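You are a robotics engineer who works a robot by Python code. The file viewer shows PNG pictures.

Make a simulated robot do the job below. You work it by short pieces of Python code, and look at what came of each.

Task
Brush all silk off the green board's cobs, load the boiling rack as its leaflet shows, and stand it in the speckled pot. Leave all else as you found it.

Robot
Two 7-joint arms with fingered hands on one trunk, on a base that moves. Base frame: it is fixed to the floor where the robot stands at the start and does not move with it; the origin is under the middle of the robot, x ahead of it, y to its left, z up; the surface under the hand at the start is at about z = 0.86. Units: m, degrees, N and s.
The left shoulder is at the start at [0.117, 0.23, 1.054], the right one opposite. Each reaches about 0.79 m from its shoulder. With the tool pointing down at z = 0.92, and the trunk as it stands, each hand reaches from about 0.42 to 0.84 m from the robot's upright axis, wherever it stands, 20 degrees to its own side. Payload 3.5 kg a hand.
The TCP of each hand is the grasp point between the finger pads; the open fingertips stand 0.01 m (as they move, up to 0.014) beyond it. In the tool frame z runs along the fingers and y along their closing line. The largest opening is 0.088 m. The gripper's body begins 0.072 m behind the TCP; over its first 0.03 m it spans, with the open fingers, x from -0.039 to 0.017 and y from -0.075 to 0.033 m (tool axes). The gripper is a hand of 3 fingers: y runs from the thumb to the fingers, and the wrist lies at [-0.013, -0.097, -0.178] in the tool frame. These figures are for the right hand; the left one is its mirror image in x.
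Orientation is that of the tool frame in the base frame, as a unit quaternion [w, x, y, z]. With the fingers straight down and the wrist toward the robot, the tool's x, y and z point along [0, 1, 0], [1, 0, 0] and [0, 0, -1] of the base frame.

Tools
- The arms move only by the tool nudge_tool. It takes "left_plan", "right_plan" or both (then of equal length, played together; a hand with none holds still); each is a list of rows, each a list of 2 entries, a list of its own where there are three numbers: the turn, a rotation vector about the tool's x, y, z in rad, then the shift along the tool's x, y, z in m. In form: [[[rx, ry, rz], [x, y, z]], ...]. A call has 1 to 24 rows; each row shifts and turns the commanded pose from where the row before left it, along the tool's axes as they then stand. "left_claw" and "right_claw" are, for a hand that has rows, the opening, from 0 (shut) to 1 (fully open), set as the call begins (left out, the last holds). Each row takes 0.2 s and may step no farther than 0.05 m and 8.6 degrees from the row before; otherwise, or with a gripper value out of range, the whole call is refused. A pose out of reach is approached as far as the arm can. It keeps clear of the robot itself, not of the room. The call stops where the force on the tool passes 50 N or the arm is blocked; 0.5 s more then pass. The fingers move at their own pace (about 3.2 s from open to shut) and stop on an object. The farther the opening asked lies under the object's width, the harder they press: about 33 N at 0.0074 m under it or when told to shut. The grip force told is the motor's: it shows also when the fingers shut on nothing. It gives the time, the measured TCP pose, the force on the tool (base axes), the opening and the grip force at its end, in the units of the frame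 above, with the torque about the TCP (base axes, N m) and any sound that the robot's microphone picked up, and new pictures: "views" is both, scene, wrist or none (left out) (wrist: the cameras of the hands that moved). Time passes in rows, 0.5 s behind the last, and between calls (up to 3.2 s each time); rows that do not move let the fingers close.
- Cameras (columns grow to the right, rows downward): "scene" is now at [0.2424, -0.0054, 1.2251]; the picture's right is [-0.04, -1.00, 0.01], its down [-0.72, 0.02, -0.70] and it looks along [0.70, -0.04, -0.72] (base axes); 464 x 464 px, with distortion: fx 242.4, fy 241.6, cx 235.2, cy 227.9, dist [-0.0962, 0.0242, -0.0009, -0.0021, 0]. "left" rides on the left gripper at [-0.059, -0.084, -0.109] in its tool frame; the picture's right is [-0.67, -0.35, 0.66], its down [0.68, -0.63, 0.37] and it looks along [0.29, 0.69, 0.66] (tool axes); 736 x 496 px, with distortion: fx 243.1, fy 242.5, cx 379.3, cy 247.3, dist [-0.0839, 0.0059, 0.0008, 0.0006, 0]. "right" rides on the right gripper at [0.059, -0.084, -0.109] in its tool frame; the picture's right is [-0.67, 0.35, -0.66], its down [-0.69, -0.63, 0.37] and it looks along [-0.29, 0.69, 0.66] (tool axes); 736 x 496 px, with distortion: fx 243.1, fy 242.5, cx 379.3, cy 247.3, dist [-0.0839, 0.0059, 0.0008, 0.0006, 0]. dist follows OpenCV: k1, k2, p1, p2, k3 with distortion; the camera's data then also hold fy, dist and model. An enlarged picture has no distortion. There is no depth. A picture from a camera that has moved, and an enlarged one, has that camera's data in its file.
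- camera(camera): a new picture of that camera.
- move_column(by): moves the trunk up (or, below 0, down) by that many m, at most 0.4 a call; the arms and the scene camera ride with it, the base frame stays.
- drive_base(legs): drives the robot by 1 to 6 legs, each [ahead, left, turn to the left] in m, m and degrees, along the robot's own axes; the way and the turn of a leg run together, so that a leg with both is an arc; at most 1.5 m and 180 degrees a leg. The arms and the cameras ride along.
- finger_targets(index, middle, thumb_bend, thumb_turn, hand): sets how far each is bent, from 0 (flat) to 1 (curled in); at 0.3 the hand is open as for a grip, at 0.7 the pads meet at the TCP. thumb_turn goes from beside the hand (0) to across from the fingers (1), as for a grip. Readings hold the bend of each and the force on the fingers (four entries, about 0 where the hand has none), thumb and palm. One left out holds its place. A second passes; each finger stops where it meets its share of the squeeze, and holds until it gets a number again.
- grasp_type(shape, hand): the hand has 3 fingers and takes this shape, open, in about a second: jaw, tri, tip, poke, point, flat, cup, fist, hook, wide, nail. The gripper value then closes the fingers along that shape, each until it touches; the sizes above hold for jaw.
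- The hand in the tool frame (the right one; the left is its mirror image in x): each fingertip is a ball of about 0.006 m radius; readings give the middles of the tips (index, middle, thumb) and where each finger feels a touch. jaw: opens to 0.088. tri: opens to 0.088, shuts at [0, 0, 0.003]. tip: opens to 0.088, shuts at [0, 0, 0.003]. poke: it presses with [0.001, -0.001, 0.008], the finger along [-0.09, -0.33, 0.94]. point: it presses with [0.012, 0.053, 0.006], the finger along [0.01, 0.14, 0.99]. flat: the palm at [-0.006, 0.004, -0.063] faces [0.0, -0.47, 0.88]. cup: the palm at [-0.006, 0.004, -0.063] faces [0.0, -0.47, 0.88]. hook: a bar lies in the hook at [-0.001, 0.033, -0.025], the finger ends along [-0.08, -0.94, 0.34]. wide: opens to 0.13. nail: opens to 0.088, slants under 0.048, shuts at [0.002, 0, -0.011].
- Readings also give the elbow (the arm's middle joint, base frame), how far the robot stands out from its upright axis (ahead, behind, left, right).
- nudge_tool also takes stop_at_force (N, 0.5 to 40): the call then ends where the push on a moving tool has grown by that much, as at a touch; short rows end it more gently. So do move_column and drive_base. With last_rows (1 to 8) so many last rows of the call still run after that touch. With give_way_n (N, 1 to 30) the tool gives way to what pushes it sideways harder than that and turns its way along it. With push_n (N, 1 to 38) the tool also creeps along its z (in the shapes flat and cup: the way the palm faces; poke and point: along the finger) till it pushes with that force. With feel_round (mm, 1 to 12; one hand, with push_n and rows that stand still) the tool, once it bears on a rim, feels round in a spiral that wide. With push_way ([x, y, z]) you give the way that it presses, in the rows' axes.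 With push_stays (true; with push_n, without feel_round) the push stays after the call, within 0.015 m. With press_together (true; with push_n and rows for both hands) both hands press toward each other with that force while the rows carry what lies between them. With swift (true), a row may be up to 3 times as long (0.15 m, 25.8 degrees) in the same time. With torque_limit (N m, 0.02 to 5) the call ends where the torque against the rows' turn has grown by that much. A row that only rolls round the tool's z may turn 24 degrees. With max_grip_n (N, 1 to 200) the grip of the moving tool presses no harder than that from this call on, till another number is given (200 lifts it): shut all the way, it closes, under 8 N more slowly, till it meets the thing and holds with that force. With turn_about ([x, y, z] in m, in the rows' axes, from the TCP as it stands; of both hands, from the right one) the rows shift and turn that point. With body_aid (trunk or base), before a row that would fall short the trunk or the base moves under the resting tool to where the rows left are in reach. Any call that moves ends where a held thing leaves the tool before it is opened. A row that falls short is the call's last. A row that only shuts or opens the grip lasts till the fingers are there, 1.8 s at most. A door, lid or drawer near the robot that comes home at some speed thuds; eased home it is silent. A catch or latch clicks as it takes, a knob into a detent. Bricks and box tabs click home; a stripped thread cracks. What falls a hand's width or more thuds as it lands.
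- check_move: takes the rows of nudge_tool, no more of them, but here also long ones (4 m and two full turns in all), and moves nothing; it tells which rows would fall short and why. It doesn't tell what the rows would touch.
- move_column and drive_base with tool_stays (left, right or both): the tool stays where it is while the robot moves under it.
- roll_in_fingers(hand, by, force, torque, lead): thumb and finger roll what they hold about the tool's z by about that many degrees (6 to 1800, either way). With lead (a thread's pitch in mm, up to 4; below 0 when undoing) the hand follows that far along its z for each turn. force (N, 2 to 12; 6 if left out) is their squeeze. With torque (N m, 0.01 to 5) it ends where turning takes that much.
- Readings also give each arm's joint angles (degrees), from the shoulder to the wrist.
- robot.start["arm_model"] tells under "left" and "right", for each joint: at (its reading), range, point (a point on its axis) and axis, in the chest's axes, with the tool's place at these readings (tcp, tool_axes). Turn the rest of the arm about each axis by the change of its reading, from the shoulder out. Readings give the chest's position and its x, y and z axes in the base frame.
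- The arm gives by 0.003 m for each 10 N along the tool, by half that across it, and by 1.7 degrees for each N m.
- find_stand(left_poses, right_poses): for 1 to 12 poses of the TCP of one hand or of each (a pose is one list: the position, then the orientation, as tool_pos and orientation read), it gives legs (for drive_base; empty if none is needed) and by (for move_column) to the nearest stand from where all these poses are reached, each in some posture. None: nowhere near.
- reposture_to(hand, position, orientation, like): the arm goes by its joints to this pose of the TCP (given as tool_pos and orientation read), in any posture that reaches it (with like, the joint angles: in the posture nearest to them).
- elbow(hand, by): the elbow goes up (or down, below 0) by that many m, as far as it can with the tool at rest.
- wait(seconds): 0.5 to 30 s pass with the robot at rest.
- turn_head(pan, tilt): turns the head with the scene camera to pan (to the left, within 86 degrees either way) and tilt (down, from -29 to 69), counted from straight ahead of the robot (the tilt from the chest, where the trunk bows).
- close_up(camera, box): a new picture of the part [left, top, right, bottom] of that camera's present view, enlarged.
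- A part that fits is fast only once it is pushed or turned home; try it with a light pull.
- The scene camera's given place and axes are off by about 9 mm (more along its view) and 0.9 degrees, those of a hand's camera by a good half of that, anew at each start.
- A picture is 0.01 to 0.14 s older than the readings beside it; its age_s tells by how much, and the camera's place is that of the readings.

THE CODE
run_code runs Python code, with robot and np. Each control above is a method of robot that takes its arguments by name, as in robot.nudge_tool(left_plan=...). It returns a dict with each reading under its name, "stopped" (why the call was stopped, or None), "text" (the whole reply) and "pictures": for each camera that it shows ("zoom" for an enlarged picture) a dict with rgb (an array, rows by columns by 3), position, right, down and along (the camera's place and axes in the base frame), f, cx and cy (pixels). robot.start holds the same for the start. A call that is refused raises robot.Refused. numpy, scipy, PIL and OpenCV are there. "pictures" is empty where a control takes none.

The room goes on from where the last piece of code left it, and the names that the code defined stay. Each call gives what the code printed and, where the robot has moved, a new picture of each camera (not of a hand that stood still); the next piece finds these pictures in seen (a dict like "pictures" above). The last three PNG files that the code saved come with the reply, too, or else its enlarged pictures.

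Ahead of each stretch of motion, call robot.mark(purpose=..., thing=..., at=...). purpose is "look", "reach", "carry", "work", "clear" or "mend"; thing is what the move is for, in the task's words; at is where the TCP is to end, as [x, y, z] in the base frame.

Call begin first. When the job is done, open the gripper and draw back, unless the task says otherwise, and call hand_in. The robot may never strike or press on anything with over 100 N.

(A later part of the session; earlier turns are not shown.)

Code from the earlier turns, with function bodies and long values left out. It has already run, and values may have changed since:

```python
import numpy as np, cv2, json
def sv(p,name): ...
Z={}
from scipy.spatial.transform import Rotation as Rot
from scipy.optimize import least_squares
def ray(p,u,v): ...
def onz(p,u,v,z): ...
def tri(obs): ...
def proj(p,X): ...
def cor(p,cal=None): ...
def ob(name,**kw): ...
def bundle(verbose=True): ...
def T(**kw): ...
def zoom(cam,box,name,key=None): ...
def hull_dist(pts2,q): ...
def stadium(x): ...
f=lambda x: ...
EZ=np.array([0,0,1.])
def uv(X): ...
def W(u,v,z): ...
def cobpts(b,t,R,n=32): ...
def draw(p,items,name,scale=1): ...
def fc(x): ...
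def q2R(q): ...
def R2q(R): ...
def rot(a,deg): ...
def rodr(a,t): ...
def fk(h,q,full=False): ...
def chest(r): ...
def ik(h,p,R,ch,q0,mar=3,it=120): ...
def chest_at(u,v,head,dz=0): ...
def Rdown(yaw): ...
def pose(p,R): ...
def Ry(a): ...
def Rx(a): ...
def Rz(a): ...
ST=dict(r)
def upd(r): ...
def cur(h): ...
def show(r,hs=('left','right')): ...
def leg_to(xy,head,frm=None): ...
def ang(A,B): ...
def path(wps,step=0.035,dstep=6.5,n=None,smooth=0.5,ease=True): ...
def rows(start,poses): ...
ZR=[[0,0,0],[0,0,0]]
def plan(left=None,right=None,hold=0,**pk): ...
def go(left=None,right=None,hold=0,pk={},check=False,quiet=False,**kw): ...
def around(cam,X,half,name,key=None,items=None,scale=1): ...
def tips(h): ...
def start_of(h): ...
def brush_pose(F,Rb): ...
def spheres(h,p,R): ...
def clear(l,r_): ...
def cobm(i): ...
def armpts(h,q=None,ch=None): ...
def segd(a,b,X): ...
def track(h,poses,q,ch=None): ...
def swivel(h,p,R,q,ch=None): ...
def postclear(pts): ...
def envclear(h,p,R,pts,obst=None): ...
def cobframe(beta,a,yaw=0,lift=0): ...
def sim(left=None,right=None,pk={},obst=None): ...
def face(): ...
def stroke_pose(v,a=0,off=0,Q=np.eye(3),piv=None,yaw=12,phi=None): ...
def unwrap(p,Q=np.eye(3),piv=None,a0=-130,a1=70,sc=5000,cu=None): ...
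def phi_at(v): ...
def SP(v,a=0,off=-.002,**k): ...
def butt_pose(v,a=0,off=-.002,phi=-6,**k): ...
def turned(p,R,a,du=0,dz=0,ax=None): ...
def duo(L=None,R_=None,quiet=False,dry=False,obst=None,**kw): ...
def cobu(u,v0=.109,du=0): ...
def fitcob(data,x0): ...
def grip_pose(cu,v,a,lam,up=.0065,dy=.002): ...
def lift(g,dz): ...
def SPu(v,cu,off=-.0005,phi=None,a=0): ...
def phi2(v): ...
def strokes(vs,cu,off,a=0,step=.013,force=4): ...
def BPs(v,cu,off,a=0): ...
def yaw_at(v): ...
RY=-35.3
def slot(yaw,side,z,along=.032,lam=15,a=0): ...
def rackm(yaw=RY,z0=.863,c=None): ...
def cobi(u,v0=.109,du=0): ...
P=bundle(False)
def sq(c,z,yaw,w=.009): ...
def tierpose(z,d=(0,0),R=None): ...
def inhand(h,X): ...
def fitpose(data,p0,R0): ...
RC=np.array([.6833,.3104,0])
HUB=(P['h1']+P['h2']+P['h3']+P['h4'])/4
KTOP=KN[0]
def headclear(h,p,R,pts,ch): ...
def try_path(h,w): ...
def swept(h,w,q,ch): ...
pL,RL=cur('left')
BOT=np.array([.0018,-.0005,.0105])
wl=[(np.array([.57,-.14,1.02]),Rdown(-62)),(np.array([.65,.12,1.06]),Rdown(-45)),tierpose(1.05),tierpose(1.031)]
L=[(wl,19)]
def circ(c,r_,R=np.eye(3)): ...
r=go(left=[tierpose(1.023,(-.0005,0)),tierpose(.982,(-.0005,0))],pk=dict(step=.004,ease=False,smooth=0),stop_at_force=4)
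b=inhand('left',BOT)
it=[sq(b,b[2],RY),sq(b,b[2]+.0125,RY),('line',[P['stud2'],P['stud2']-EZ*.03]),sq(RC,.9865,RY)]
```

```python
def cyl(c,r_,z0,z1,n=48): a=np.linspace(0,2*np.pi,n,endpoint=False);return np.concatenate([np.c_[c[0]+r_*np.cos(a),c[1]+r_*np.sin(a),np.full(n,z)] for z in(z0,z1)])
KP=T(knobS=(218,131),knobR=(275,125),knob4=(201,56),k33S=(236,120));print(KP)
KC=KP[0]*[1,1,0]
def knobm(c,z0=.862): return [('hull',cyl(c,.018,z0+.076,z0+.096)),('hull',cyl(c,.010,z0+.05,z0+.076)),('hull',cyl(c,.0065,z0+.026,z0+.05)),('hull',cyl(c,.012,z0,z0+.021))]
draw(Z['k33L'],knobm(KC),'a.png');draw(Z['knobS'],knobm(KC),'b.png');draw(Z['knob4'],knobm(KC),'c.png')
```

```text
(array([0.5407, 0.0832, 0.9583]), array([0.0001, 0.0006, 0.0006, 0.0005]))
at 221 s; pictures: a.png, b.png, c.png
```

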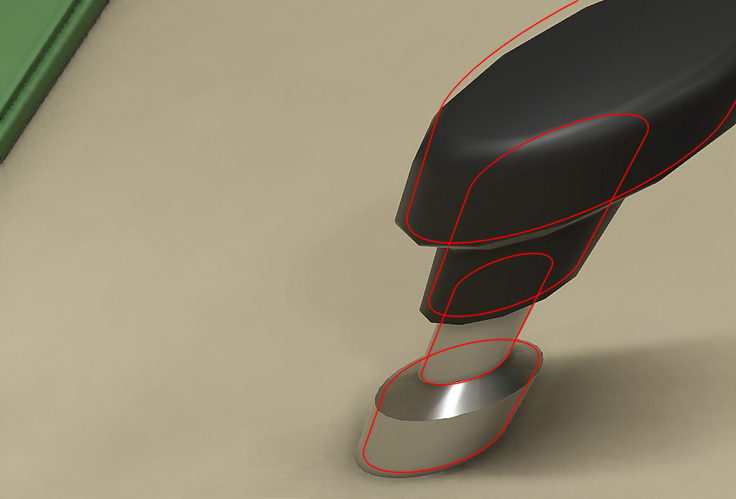

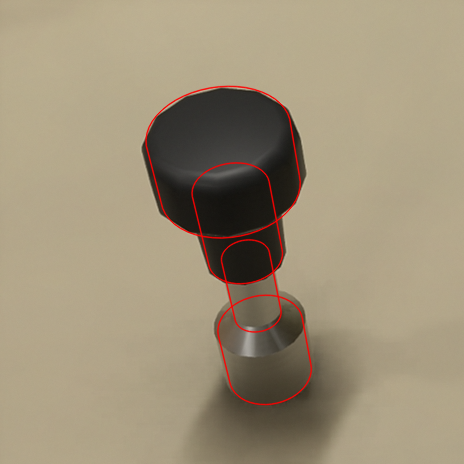

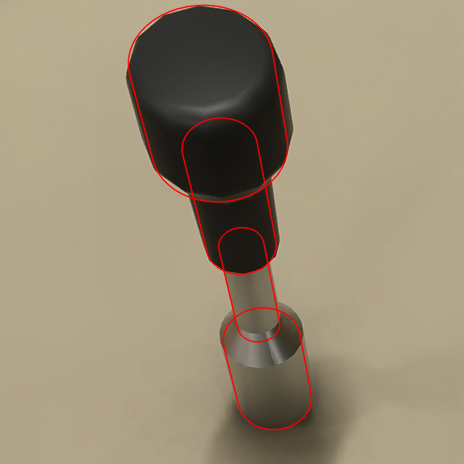

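```python
KC=np.array([.5407,.0835,0]);pL,RL=cur('left')
RK=Rdown(-55);GK=(KC+EZ*.951+RK@[-.001,0,0],RK)
wl=[(pL+EZ*.055,RL),lift(GK,.09),lift(GK,.035)]
L=[3,(wl,15)];ps=duo(L,dry=True,obst=[(P['stud'],.005)])
t=track('left',ps['left'],ST['left_joint angles']);ch=chest(ST)
s,q=swept('left',[wl[-1],GK,lift(GK,.10),(RC+[-.04,-.07,1.14],Rdown(10)),(RC+EZ*1.10,Rdown(70))],t[-1][0],ch);print(s,q.round())
s,q2=swept('left',[(RC+EZ*1.10,Rdown(70)),(RC+EZ*1.10,Rdown(0)),(RC+EZ*1.10,Rdown(-90))],q,ch);print(s,q2.round())
s,q2=swept('left',[(RC+EZ*1.10,Rdown(70)),(RC+EZ*1.10,Rdown(150))],q,ch);print(s,q2.round())
robot.mark(purpose='reach',thing='knob of the rack',at=GK[0].tolist())
r=duo(L,left_claw=0.64)
it=knobm(KC)+[('pts',tips('left'))]
around('left',KC+EZ*.94,90,'a.png','k34L',it);around('scene',KC+EZ*.94,55,'b.png','k34S',it);around('scene',RC+EZ*.99,25,'c.png','w34S');
```

```text
left 18 rows; clear cm [1, 1, 1, 2, 3, 5, 6, 8, 10, 12, 13, 15, 17, 19, 18, 16, 14, 13] post 0.075 end q [125.  77. -77. 138. 109. -73.  77.]
apart [525, 525, 525, 523, 520, 509, 489, 467, 446, 425, 404, 383, 357, 331, 316, 319, 325, 328] every row is in reach max row 0.029 2.2
77643334567999999999999XXX [ 167.   73. -132.   99.  155. -136.  169.]
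X9999999999999999999999XXXX [  76.   89.  -18.   87.  161. -117.    1.]
XXXXXXXXXXXXXXX [ 167.   75. -144.   80.  161. -120.  169.]
left err mm [ 0.3192 -0.6264  0.    ] deg 0.12
t 226.2 stopped None base [0.1255, 0.1114, -15.0] chest [0.1827, 0.0986, 1.0343]
  left pos [0.5402, 0.0823, 0.986] uv [0.4831 0.2554 0.986 ] F [0.7, -0.8, 0.4] T [-0.01, 0.0, -0.01] gap 0.055 grip 0.0 ff [0.1, 0.0, 0.0, 0.0, 0.0, 0.1] q [124.5, 76.9, -75.8, 138.6, 109.7, -73.5, 77.5]
  > left joints allow a turn about the tool's z of: [90.0, -100.0]
  > stops so far: 1
at 226 s; pictures: scene, left, a.png, b.png, c.png
```

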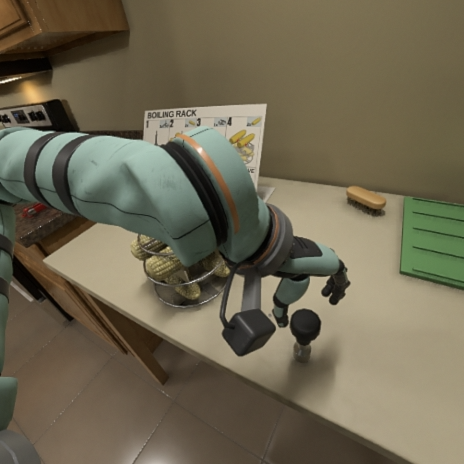

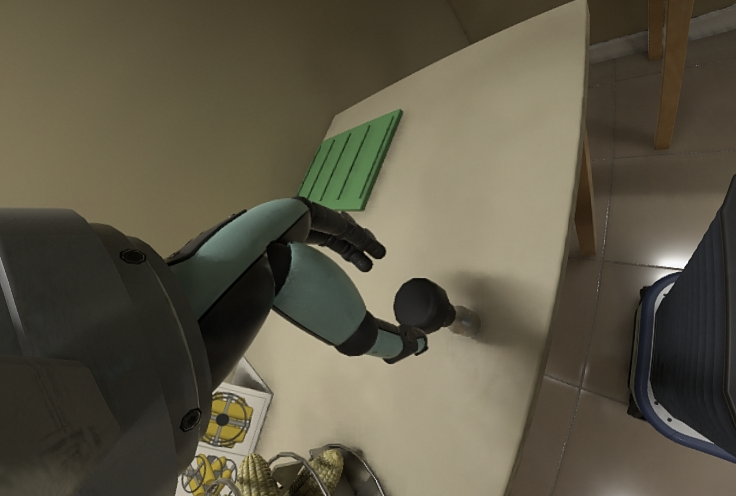

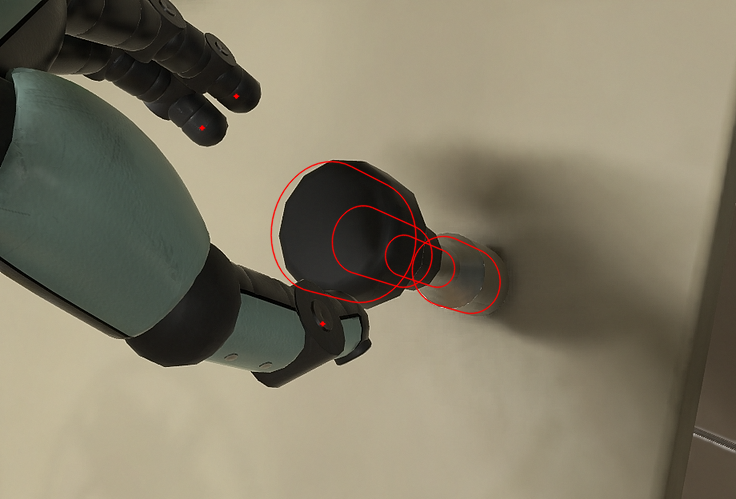

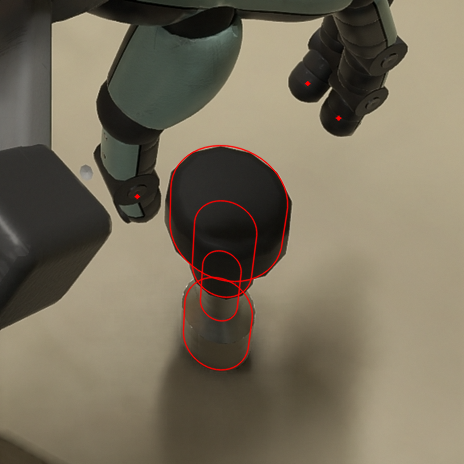

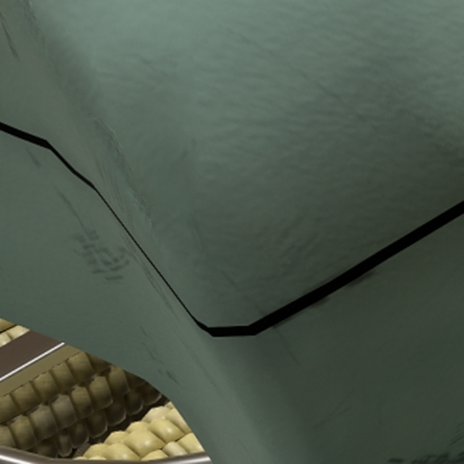

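```python
KC=np.array([.5402,.0830,0]);GK=(KC+EZ*.9505+RK@[-.001,0,0],RK)
r=duo([([GK],5)]);assert not r['stopped']
r=duo([5],left_claw=0.0,max_grip_n=20);print(r['left_fingertips'])
around('left',KC+EZ*.92,90,'a.png','k35L',knobm(KC));around('scene',KC+EZ*.93,55,'b.png','k35S',knobm(KC))
pL,RL=cur('left')
BOT=np.array([.001,0,pL[2]-.862]);RT=Rdown(40)
wl=[(pL+[.005,0,.06],RL),(np.array([.62,.14,1.12]),Rdown(-20)),tierpose(1.055),tierpose(1.031)]
L=[(wl,22)];ps=duo(L,dry=True,obst=[(P['stud'],.005)])
print([(round(np.linalg.norm((p-RC)[:2]),3),round(p[2]-BOT[2],3)) for p,R in ps['left'][5:16]])
```

```text
left err mm [-1.0808 -0.0264 -1.5   ] deg 0.12
t 227.5 stopped None base [0.1255, 0.1114, -15.0] chest [0.1828, 0.0986, 1.0343]
  left pos [0.5383, 0.0824, 0.949] uv [0.4813 0.2548 0.949 ] F [-0.1, 0.4, -0.2] T [0.01, -0.04, 0.03] gap 0.055 grip 0.1 ff [0.0, 0.0, 0.0, 0.0, 0.0, 0.1] q [119.5, 75.7, -77.7, 141.8, 100.4, -71.7, 81.3]
  > left joints allow a turn about the tool's z of: [100.0, -100.0]
  > stops so far: 1
left err mm [ 0.1 -0.2  0.3] deg 0.00
t 230.2 stopped None base [0.1255, 0.1114, -15.0] chest [0.1827, 0.0985, 1.0343]
  left pos [0.5384, 0.0822, 0.9493] uv [0.4814 0.2547 0.9493] F [0.1, -1.1, 0.8] T [-0.03, 0.03, 0.02] gap 0.0295 grip 19.4 ff [10.2, 5.7, 0.0, 0.0, 15.8, 0.1] q [119.5, 75.7, -77.7, 141.7, 100.4, -71.7, 81.3]
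  > left_mean force: [0.02, -0.14, 0.37]
  > left_touch: [[-0.0034, 0.0168, 0.0038], [0.0094, 0.0185, 0.0032], [0.0012, -0.0192, 0.0032]]
  > right_mean force: [-0.08, 0.17, 0.04]
  > left joints allow a turn about the tool's z of: [100.0, -100.0]
  > stops so far: 1
[[-0.0042, 0.0197, 0.0035], [0.0104, 0.0219, 0.0032], [0.0001, -0.0223, 0.0016]]
left 22 rows; clear cm [11, 13, 16, 18, 19, 20, 20, 20, 20, 19, 18, 17, 16, 15, 14, 14, 13, 13, 13, 13, 12, 11] post 0.146 end q [ 159.   87. -111.  108.  141. -135.  145.]
apart [340, 330, 324, 327, 324, 320, 316, 314, 315, 319, 326, 333, 341, 351, 361, 373, 386, 401, 417, 428, 431, 431] every row is in reach max row 0.027 5.6
[(np.float64(0.223), np.float64(0.978)), (np.float64(0.21), np.float64(0.996)), (np.float64(0.196), np.float64(1.013)), (np.float64(0.182), np.float64(1.028)), (np.float64(0.167), np.float64(1.034)), (np.float64(0.15), np.float64(1.037)), (np.float64(0.133), np.float64(1.039)), (np.float64(0.116), np.float64(1.041)), (np.float64(0.1), np.float64(1.043)), (np.float64(0.083), np.float64(1.045)), (np.float64(0.066), np.float64(1.047))]
at 230 s; pictures: scene, left, a.png, b.png
```

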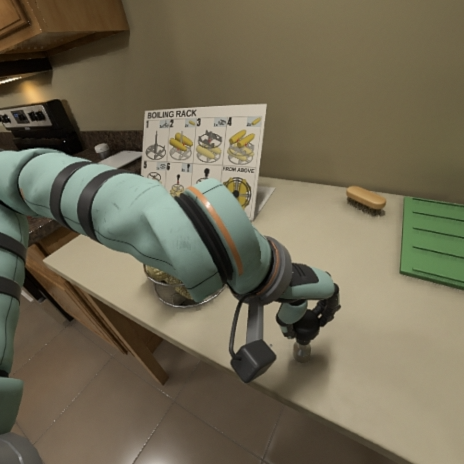

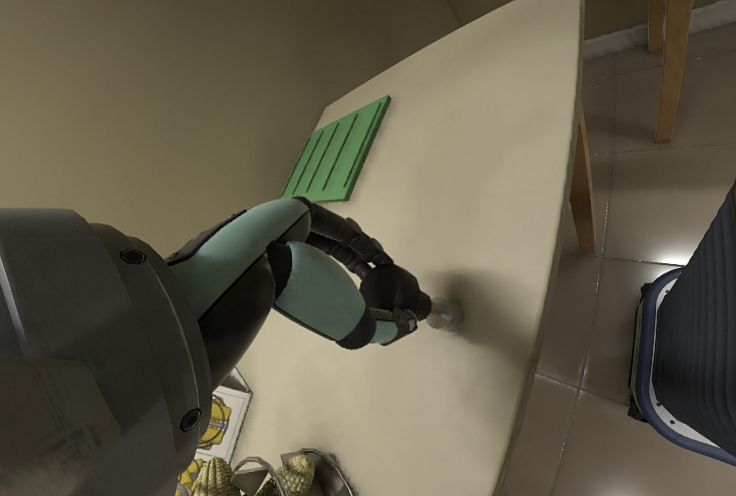

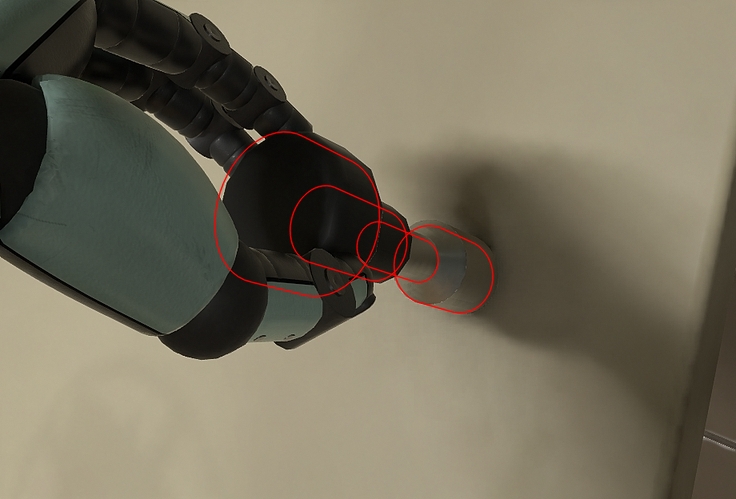

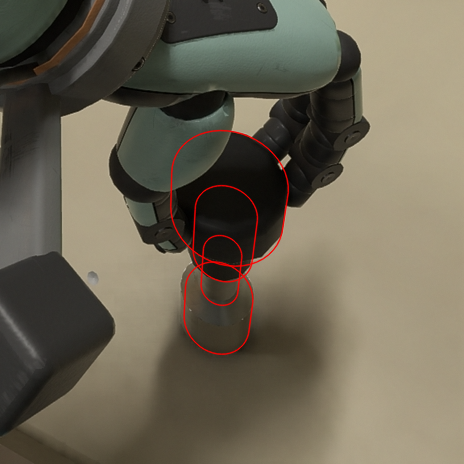

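```python
robot.mark(purpose='carry',thing='knob onto the threaded stud',at=tierpose(1.015)[0].tolist())
r=duo(L)
b=inhand('left',BOT);print(b)
it=knobm(b,b[2])+[('line',[P['stud2'],P['stud2']-EZ*.03])]
around('left',b+EZ*.02,65,'a.png','k36L',it);around('scene',b+EZ*.03,36,'b.png','k36S',it,2);around('scene',b-EZ*.012,20,'c.png','k36Sz',it,2);
```

```text
left err mm [0.9572 0.966  3.4   ] deg 0.48
t 235.4 stopped None base [0.1255, 0.1114, -15.0] chest [0.1829, 0.099, 1.0343]
  left pos [0.6849, 0.3106, 1.1217] uv [0.5447 0.5186 1.1217] F [-0.1, -0.5, -1.1] T [-0.02, 0.0, -0.01] gap 0.0286 grip 20.0 ff [10.3, 6.5, 0.0, 0.0, 17.3, 0.0] q [158.8, 87.0, -109.1, 107.6, 142.6, -137.3, 145.6]
  > left_touch: [[-0.0038, 0.0168, 0.004], [0.0088, 0.0189, 0.004], [0.0011, -0.0189, 0.0033]]
  > left joints allow a turn about the tool's z of: [110.0, -30.0]
  > stops so far: 1
[0.6843 0.3119 1.0344]
at 235 s; pictures: scene, left, a.png, b.png, c.png
```

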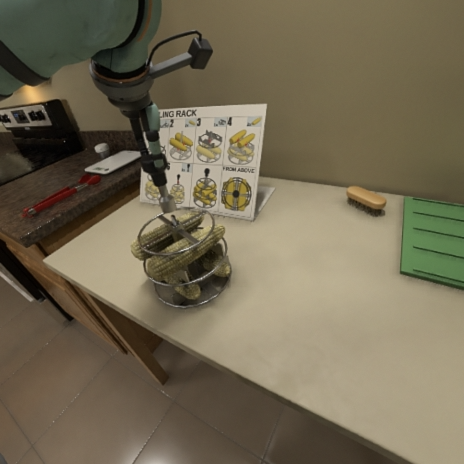

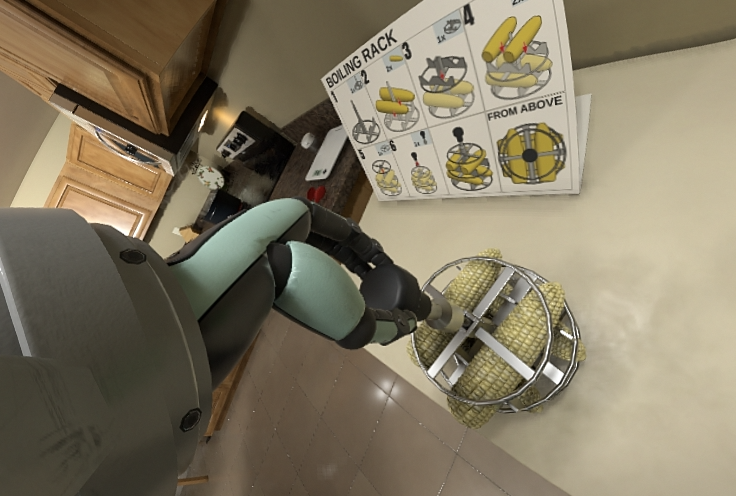

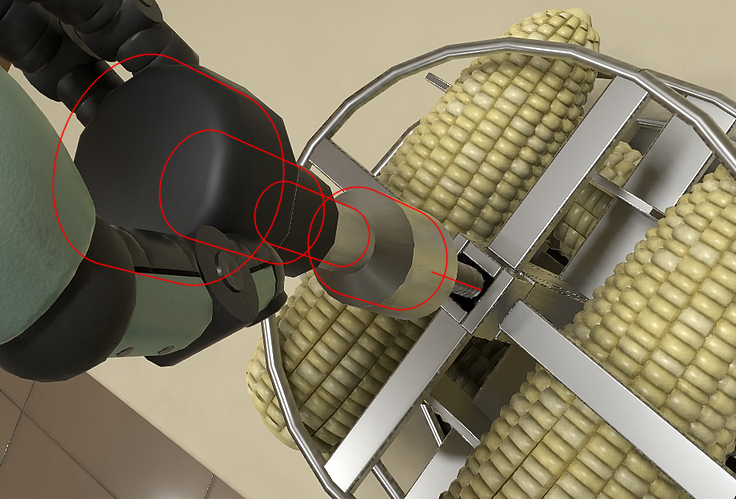

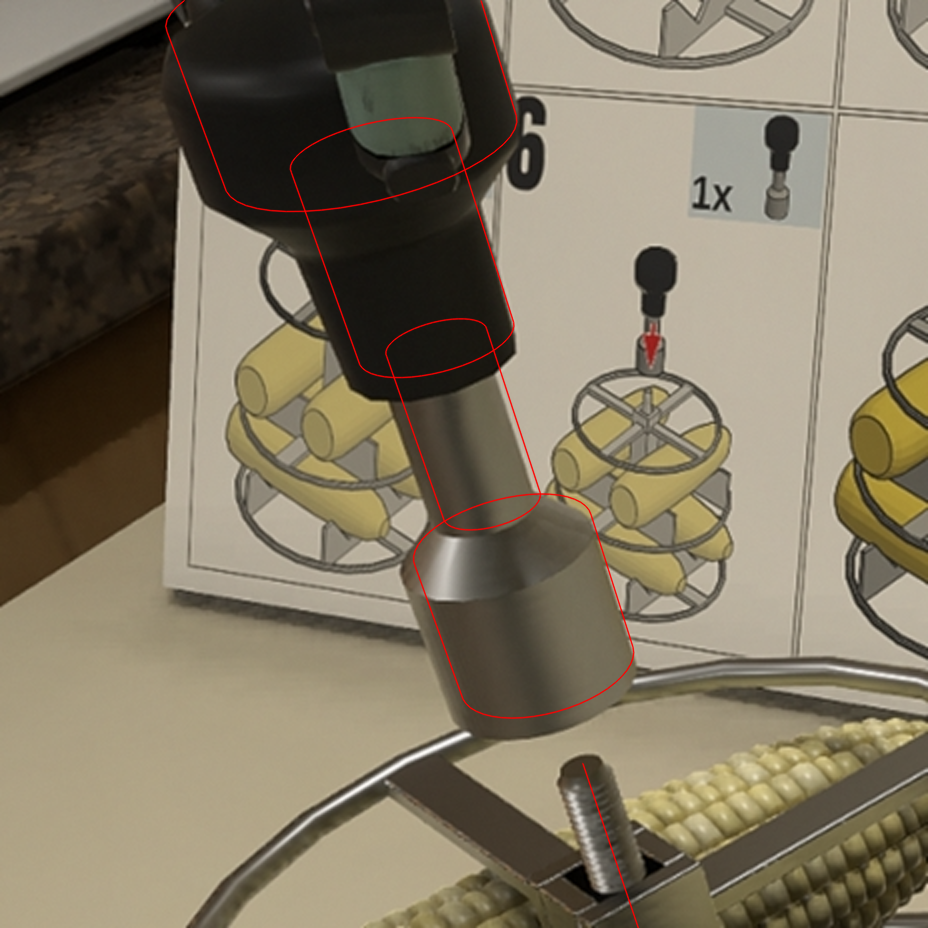

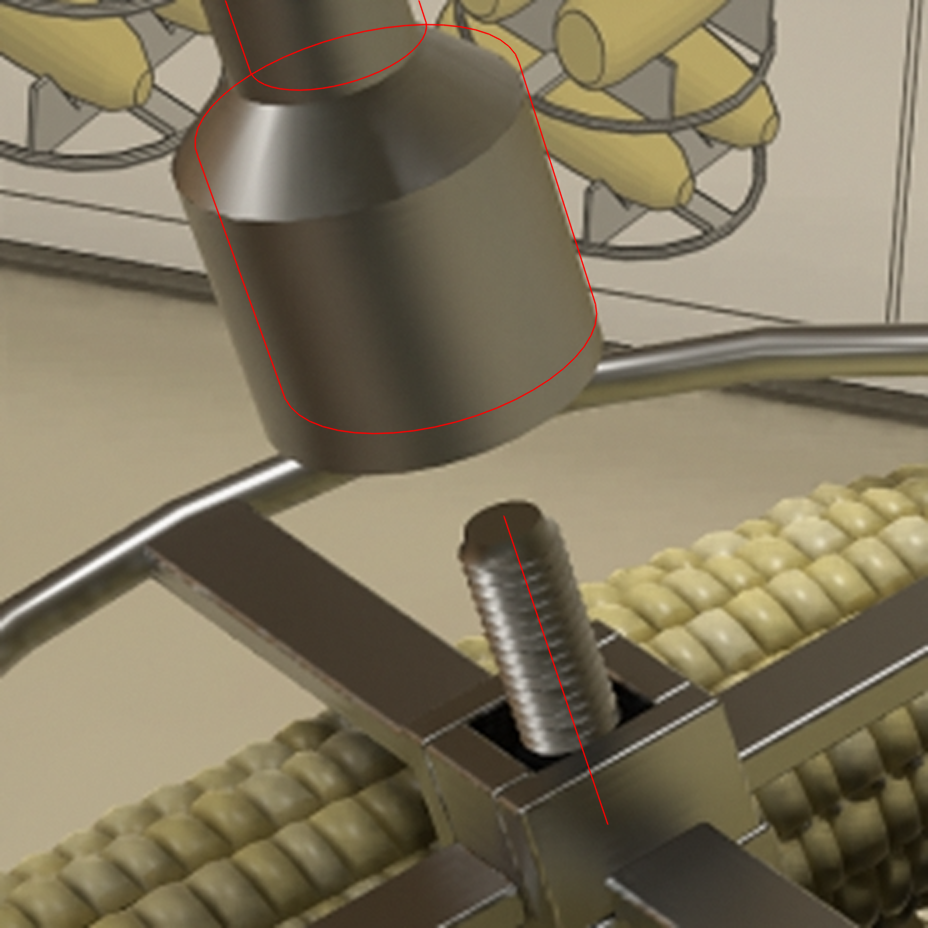

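```python
sS=np.array([(175,175),(220,310),(268,440),(300,462),(380,471),(470,455),(560,415),(600,365),(598,320),(560,200),(525,95)])/2
sL=[(400,200),(432,214),(452,245),(458,275),(445,305),(420,320),(380,315),(345,303)]
g=lambda x:np.r_[hull_dist(proj(cor(Z['k36Sz']),cyl(x,x[3],x[2],x[2]+.021)),sS)/Z['k36Sz']['f']*450,hull_dist(proj(cor(Z['k36L']),cyl(x,x[3],x[2],x[2]+.021)),sL)/Z['k36L']['f']*220]
s=least_squares(g,[*b,.0125],x_scale=.01);print(s.x,np.abs(s.fun).max())
print('stud',onz(cor(Z['k36Sz']),504/2,520/2,1.0193),'hub corners',T(k36Sz=(719/2,702/2),k36L=(516,273)),T(k36Sz=(524/2,811/2),k36L=(471,333)),T(k36Sz=(424/2,743/2),k36L=(440,303)))
hc=[onz(cor(Z['k36L']),*q,.9995) for q in((507,268),(471,333))];print(hc)
zoom('left',[440,305,500,345],'a.png','k36Lz');draw(Z['k36Lz'],[sq(RC,.9995,RY),('hull',cyl(s.x,s.x[3],s.x[2],s.x[2]+.021)),('hull',cyl(RC,.004,1.0,1.019))],'a.png')
```

```text
[0.6832 0.3121 1.0321 0.0132] 1.0009861445579527
stud [0.683  0.3105 1.0193] hub corners (array([0.6871, 0.2987, 0.9991]), array([0.0009, 0.0009])) (array([0.6712, 0.309 , 1.    ]), array([0.0005, 0.0005])) (array([0.6772, 0.3183, 1.0017]), array([0.0018, 0.0018]))
[array([0.6884, 0.2999, 0.9995]), array([0.6714, 0.3087, 0.9995])]
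at 235 s; pictures: a.png
```

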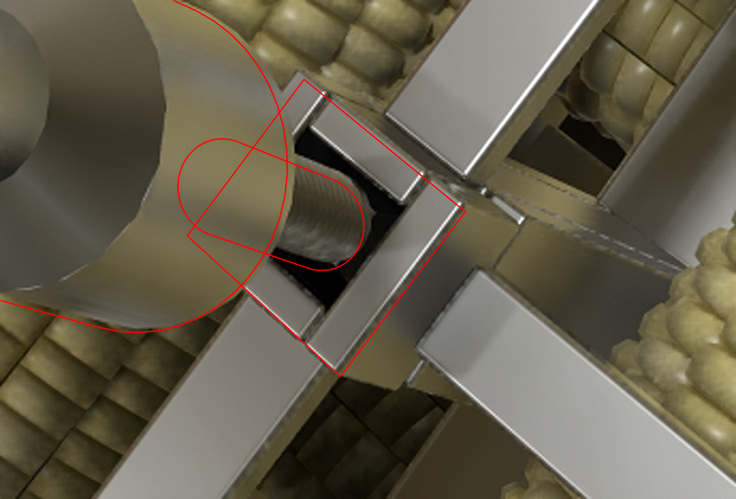

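```python
pL,RL=cur('left');BOT=RL.T@(s.x[:3]-pL);RT=RL;print(BOT)
r=go(left=[tierpose(1.024),tierpose(1.0)],pk=dict(step=.003,ease=False,smooth=0),stop_at_force=3.5)
b=inhand('left',BOT);print(b)
around('scene',RC+EZ*1.02,20,'c.png','k37Sz',[('hull',cyl(b,.0132,b[2],b[2]+.021)),('hull',cyl(RC,.004,1.0,1.019))],2);
```

```text
[ 0.0019 -0.0007  0.0896]
left err mm [-0.6999 -1.0622  4.2895] deg 0.16
t 238.1 stopped stopped in row 11 (left hand): the force on the tool changed by as much as was asked; the commanded pose now lies on the row's line, as far along as the tool got base [0.1255, 0.1113, -15.0] chest [0.1828, 0.0988, 1.0343]
  left pos [0.6843, 0.3078, 1.0939] uv [0.545  0.5157 1.0939] F [-0.6, -1.1, 0.2] T [-0.08, 0.05, 0.02] gap 0.0289 grip 19.7 ff [11.1, 6.7, 0.0, 0.1, 18.5, 0.0] q [155.8, 88.3, -108.9, 111.6, 138.9, -133.7, 146.4]
  > left_touch: [[-0.0041, 0.0171, 0.0041], [0.0081, 0.0185, 0.0028], [0.0014, -0.0195, 0.0029]]
  > left joints allow a turn about the tool's z of: [110.0, -30.0]
  > stops so far: 1
  > stopped in row 11 (left hand): the force on the tool changed by as much as was asked; the commanded pose now lies on the row's line, as far along as the tool got
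[0.6824 0.3093 1.0043]
at 238 s; pictures: scene, left, c.png
```

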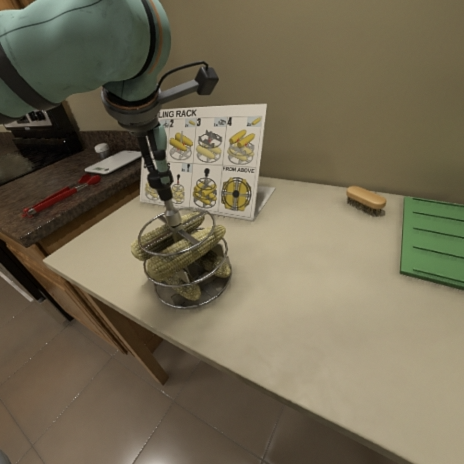

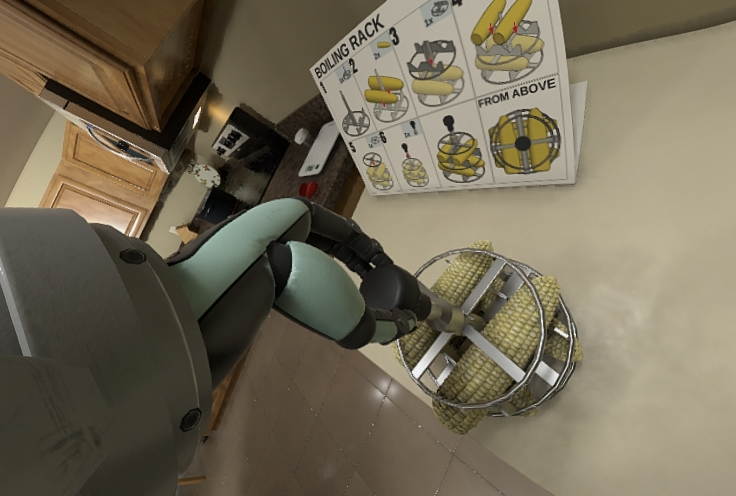

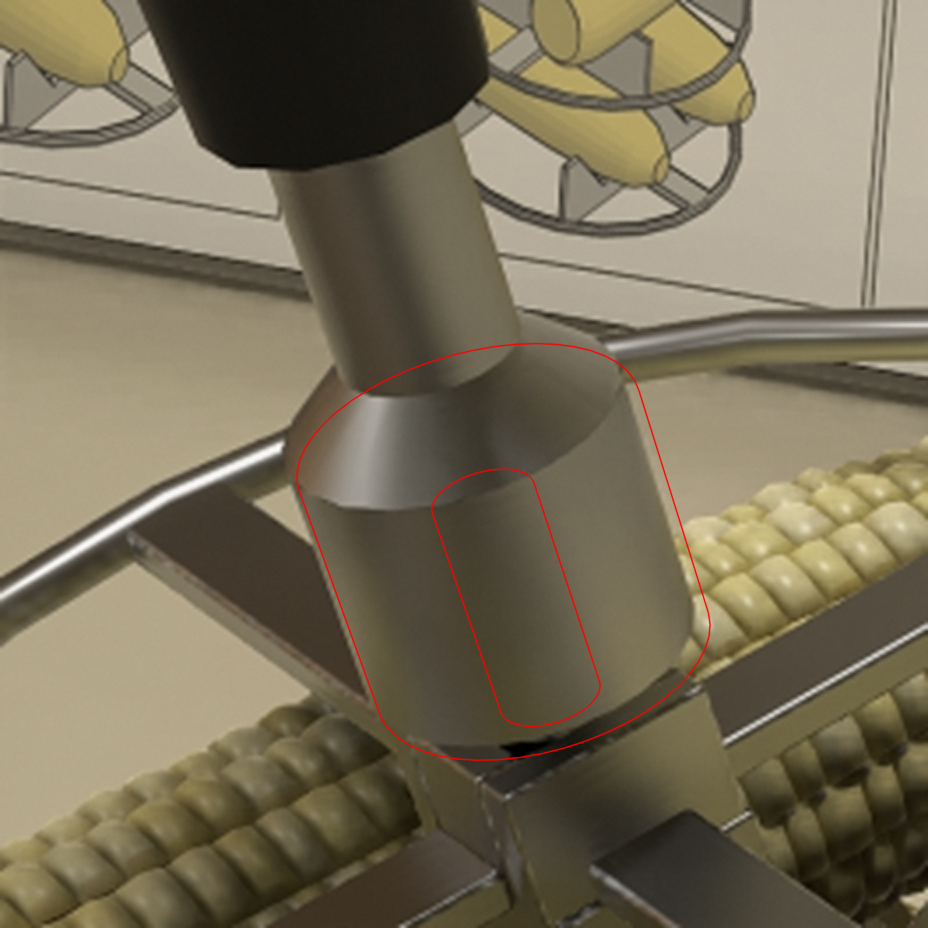

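```python
robot.mark(purpose='work',thing='screw the knob on',at=(RC+EZ*1.089).tolist())
turn=lambda ds:[[[0,0,float(np.radians(d))],[0,0,0]] for d in ds]
pl=turn([3,6]+[8]*9+[6,3])
print(robot.check_move(left_plan=pl)['text'])
r=upd(robot.nudge_tool(left_plan=pl,push_n=3,give_way_n=2,torque_limit=0.35,turn_about=[.0015,-.0003,0]));show(r,['left'])
print(Rot.from_matrix(cur('left')[1]@Rdown(0).T).as_euler('ZYX',degrees=True),inhand('left',BOT))
around('scene',RC+EZ*1.02,20,'c.png','k38Sz',[('hull',cyl(RC,.0132,1.0055,1.0265)),sq(RC,.9995,RY)],2);around('scene',RC+EZ*1.0,70,'b.png');
```

```text
every row is in reach
left fingertips at the last pose, as now bent (base frame): [[0.693, 0.289, 1.091], [0.705, 0.296, 1.091], [0.67, 0.324, 1.092]]
t 241.1 stopped None base [0.1255, 0.1114, -15.0] chest [0.1822, 0.0992, 1.0355]
  left pos [0.6804, 0.3075, 1.0933] uv [0.5414 0.5142 1.0933] F [-2.1, 1.9, 2.6] T [0.09, 0.02, 0.01] gap 0.0291 grip 19.6 ff [11.0, 6.5, 0.1, 0.0, 20.5, 0.0] q [134.4, 105.5, -87.0, 104.9, 144.5, -89.7, 22.4]
  > left_touch: [[-0.0041, 0.0169, 0.004], [0.0089, 0.0166, 0.0029], [-0.0004, -0.0192, 0.0037]]
  > left joints allow a turn about the tool's z of: [20.0, -120.0]
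  > stops so far: 1
[-50.376    0.0991   0.401 ] [0.6818 0.3098 1.0037]
at 241 s; pictures: scene, left, c.png, b.png
```

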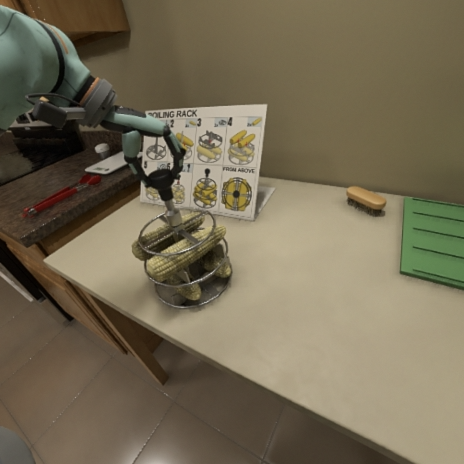

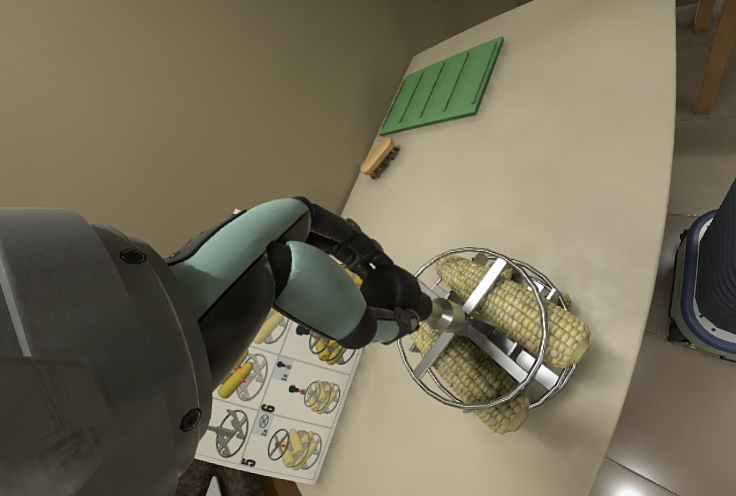

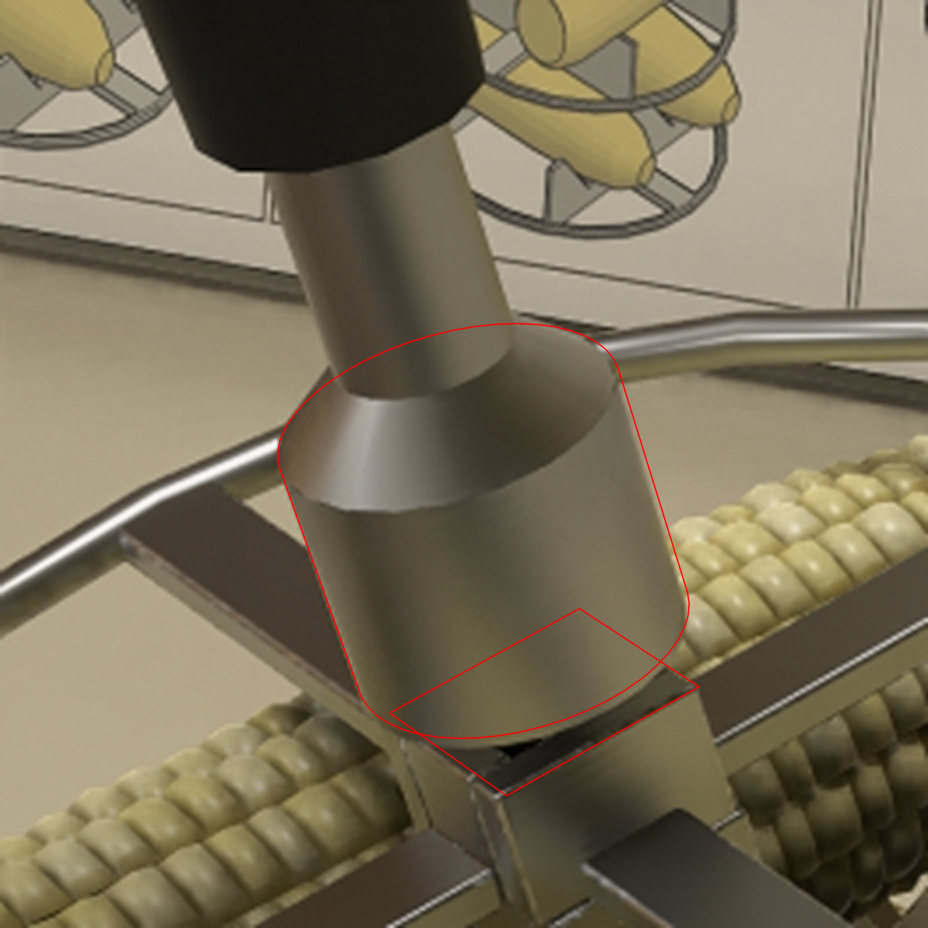

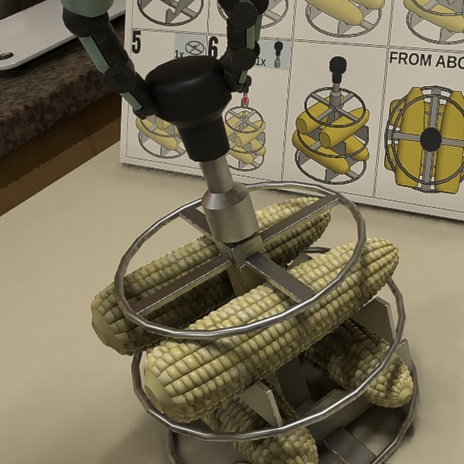

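```python
r=upd(robot.grasp_type(shape='tip',hand='left'));show(r,['left']);print(r['left_fingertips'])
around('scene',RC+EZ*1.06,40,'b.png','k39S',knobm(RC,1.0045)+[('pts',tips('left'))],2)
r=duo([([(np.array([.6835,.3108,1.0925]),Rdown(-50))],3),3],left_claw=0.53);print(r['left_fingertips'])
around('left',RC+EZ*1.08,70,'a.png','k39L',knobm(RC,1.0045)+[('pts',tips('left'))]);
```

```text
t 242.0 stopped None base [0.1255, 0.1113, -15.0] chest [0.1824, 0.0987, 1.0355]
  left pos [0.6813, 0.3078, 1.093] uv [0.5422 0.5147 1.093 ] F [0.3, 0.1, -0.1] T [0.0, -0.03, 0.01] gap 0.0783 grip 0.1 ff [0.1, 0.0, 0.0, 0.0, 0.1, 0.0] q [134.4, 105.7, -87.0, 105.2, 144.4, -89.6, 22.4]
  > stops so far: 1
[[-0.0004, 0.0468, 0.0023], [0.0073, -0.0024, -0.0377], [-0.0004, -0.0471, 0.0015]]
left err mm [-0.5 -1.5 -1.2] deg 0.48
t 243.8 stopped None base [0.1255, 0.1114, -15.0] chest [0.1826, 0.0983, 1.0355]
  left pos [0.683, 0.3093, 1.0913] uv [0.5433 0.5167 1.0913] F [0.7, 0.1, 0.7] T [0.05, 0.01, 0.01] gap 0.0472 grip 0.1 ff [0.0, 0.0, 0.1, 0.0, 0.0, 0.1] q [134.2, 105.6, -87.2, 104.4, 144.8, -89.9, 22.6]
  > left_mean force: [0.05, 0.26, -0.44]
  > right_mean force: [0.11, -0.07, -0.01]
  > left joints allow a turn about the tool's z of: [20.0, -120.0]
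  > stops so far: 1
[[0.0004, 0.0282, 0.0031], [0.0067, -0.0038, -0.0394], [0.0004, -0.031, 0.0028]]
at 244 s; pictures: scene, left, b.png, a.png
```

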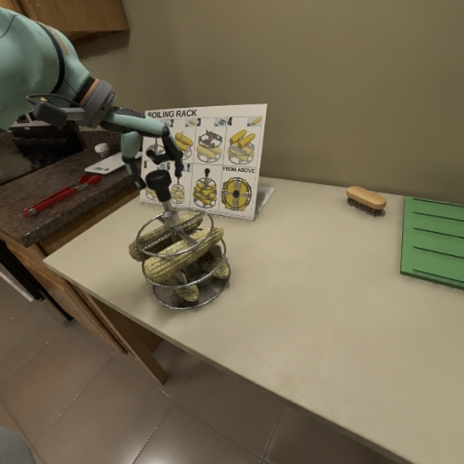

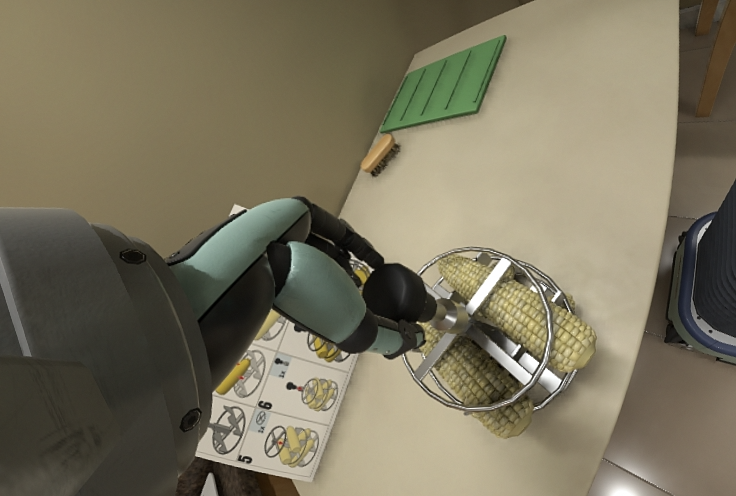

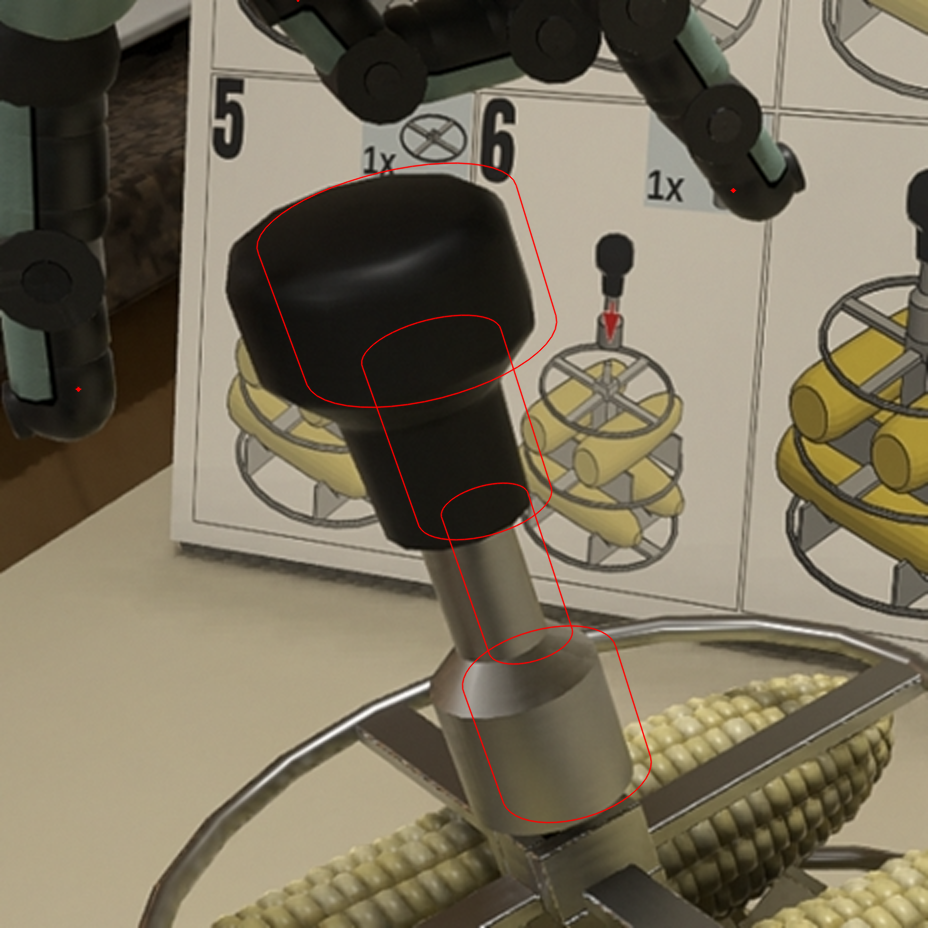

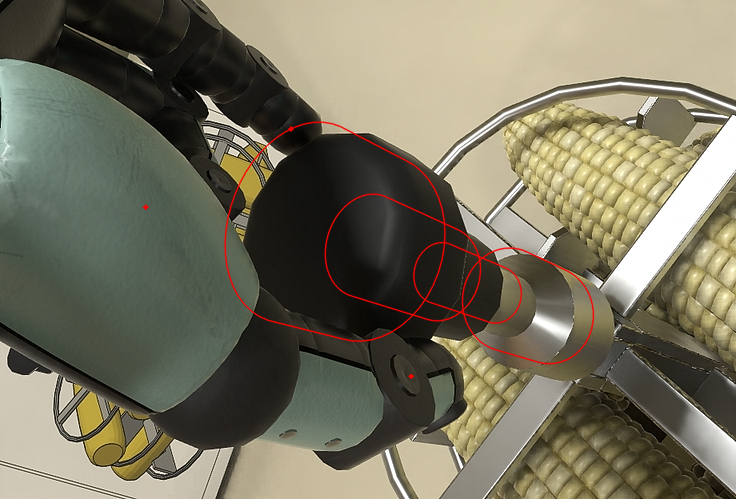

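```python
sS=np.array([(433,690),(448,745),(470,810),(500,830),(550,832),(600,815),(630,785),(628,750),(600,660)])/2
sL=[(545,258),(585,280),(608,312),(612,345),(595,372),(560,380),(520,370)]
g=lambda x:np.r_[hull_dist(proj(cor(Z['k39S']),cyl(x,.0132,x[2],x[2]+.021)),sS)/Z['k39S']['f']*450,hull_dist(proj(cor(Z['k39L']),cyl(x,.0132,x[2],x[2]+.021)),sL)/Z['k39L']['f']*220]
s=least_squares(g,[*RC[:2],1.005],x_scale=.01);print(s.x,np.abs(s.fun).max())
RC=s.x*[1,1,0]
def knobm(c,z0=.862): return [('hull',np.r_[cyl(c,.0195,z0+.076,z0+.092),cyl(c,.016,z0+.09,z0+.096)]),('hull',cyl(c,.0132,z0,z0+.021))]
draw(Z['k39S'],knobm(RC,s.x[2]),'b.png',2);draw(Z['k39L'],knobm(RC,s.x[2]),'a.png')
print(cur('left')[1].T@(RC-cur('left')[0]))
```

```text
[0.6797 0.3129 1.0049] 1.0272539408357588
[0.0044 0.0015 1.0913]
at 244 s; pictures: b.png, a.png
```

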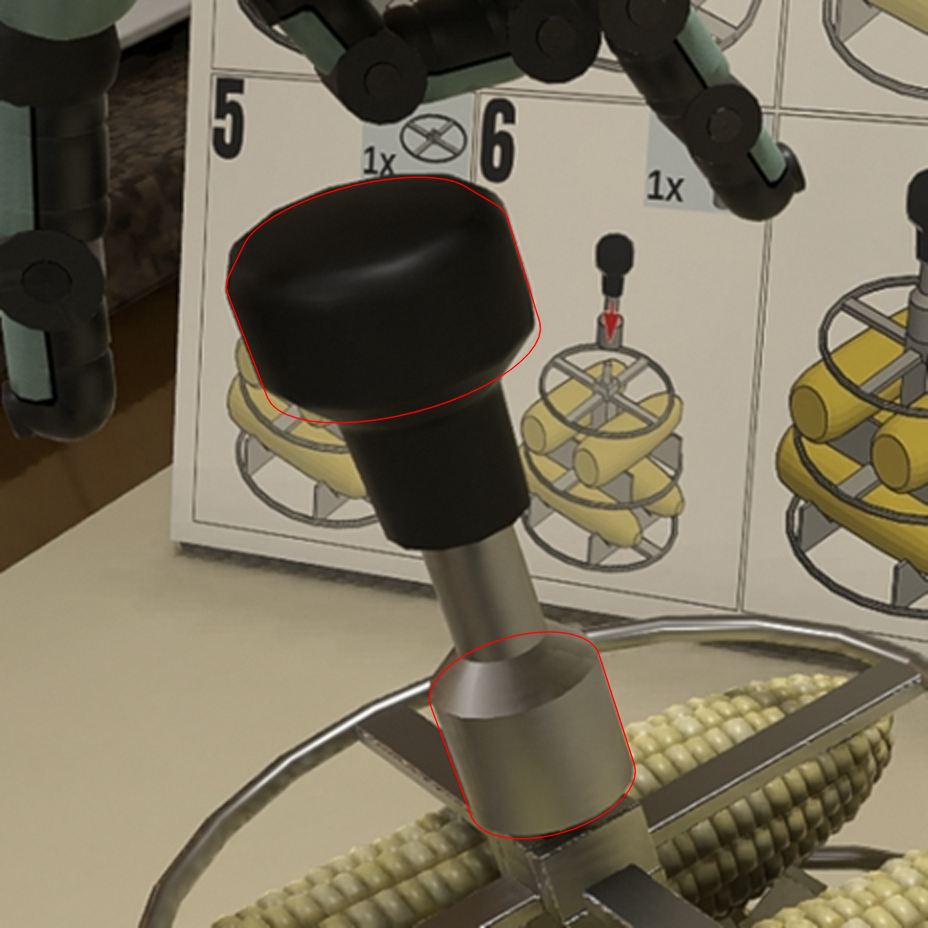

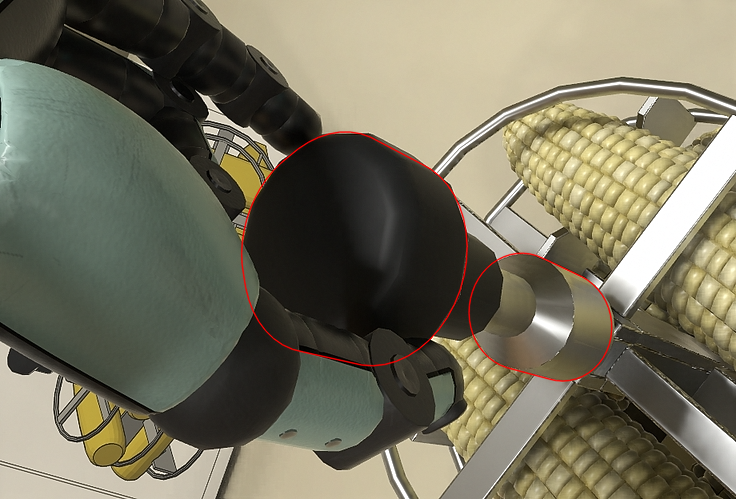

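```python
RS=Rdown(-50)
r=duo([([(RC+EZ*1.0925+RS@[0,.001,0],RS)],2)],quiet=True)
r=upd(robot.roll_in_fingers(hand='left',by=360,force=6,torque=0.15,lead=1.25));show(r,['left']);print(r['left_fingertips'])
around('scene',RC+EZ*1.02,20,'c.png','k40Sz',[('hull',cyl(RC,.0132,1.0049,1.0259)),sq(RC,.9995,RY)],2);around('scene',RC+EZ*1.0,70,'b.png');
```

```text
left err mm [-0.3079  1.9132  1.1   ] deg 0.40
t 270.9 stopped None base [0.1255, 0.1114, -15.0] chest [0.1826, 0.0984, 1.0355]
  left pos [0.6804, 0.314, 1.0917] uv [0.5393 0.5203 1.0917] F [0.6, 0.4, -0.5] T [0.01, 0.0, -0.02] gap 0.0428 grip 0.1 ff [0.1, 0.1, 0.0, 0.1, 0.0, 0.0] q [134.1, 106.6, -86.9, 105.0, 144.7, -89.5, 22.0]
  > left_mean force: [0.21, -0.01, 0.4]
  > right_mean force: [0.12, 0.04, 0.14]
  > stops so far: 1
  > fingers rolled: 358.0
  > strokes: 12
[[-0.0006, 0.0265, 0.0036], [0.0069, -0.0016, -0.0413], [0.0, -0.0288, 0.0023]]
at 271 s; pictures: scene, left, c.png, b.png
```

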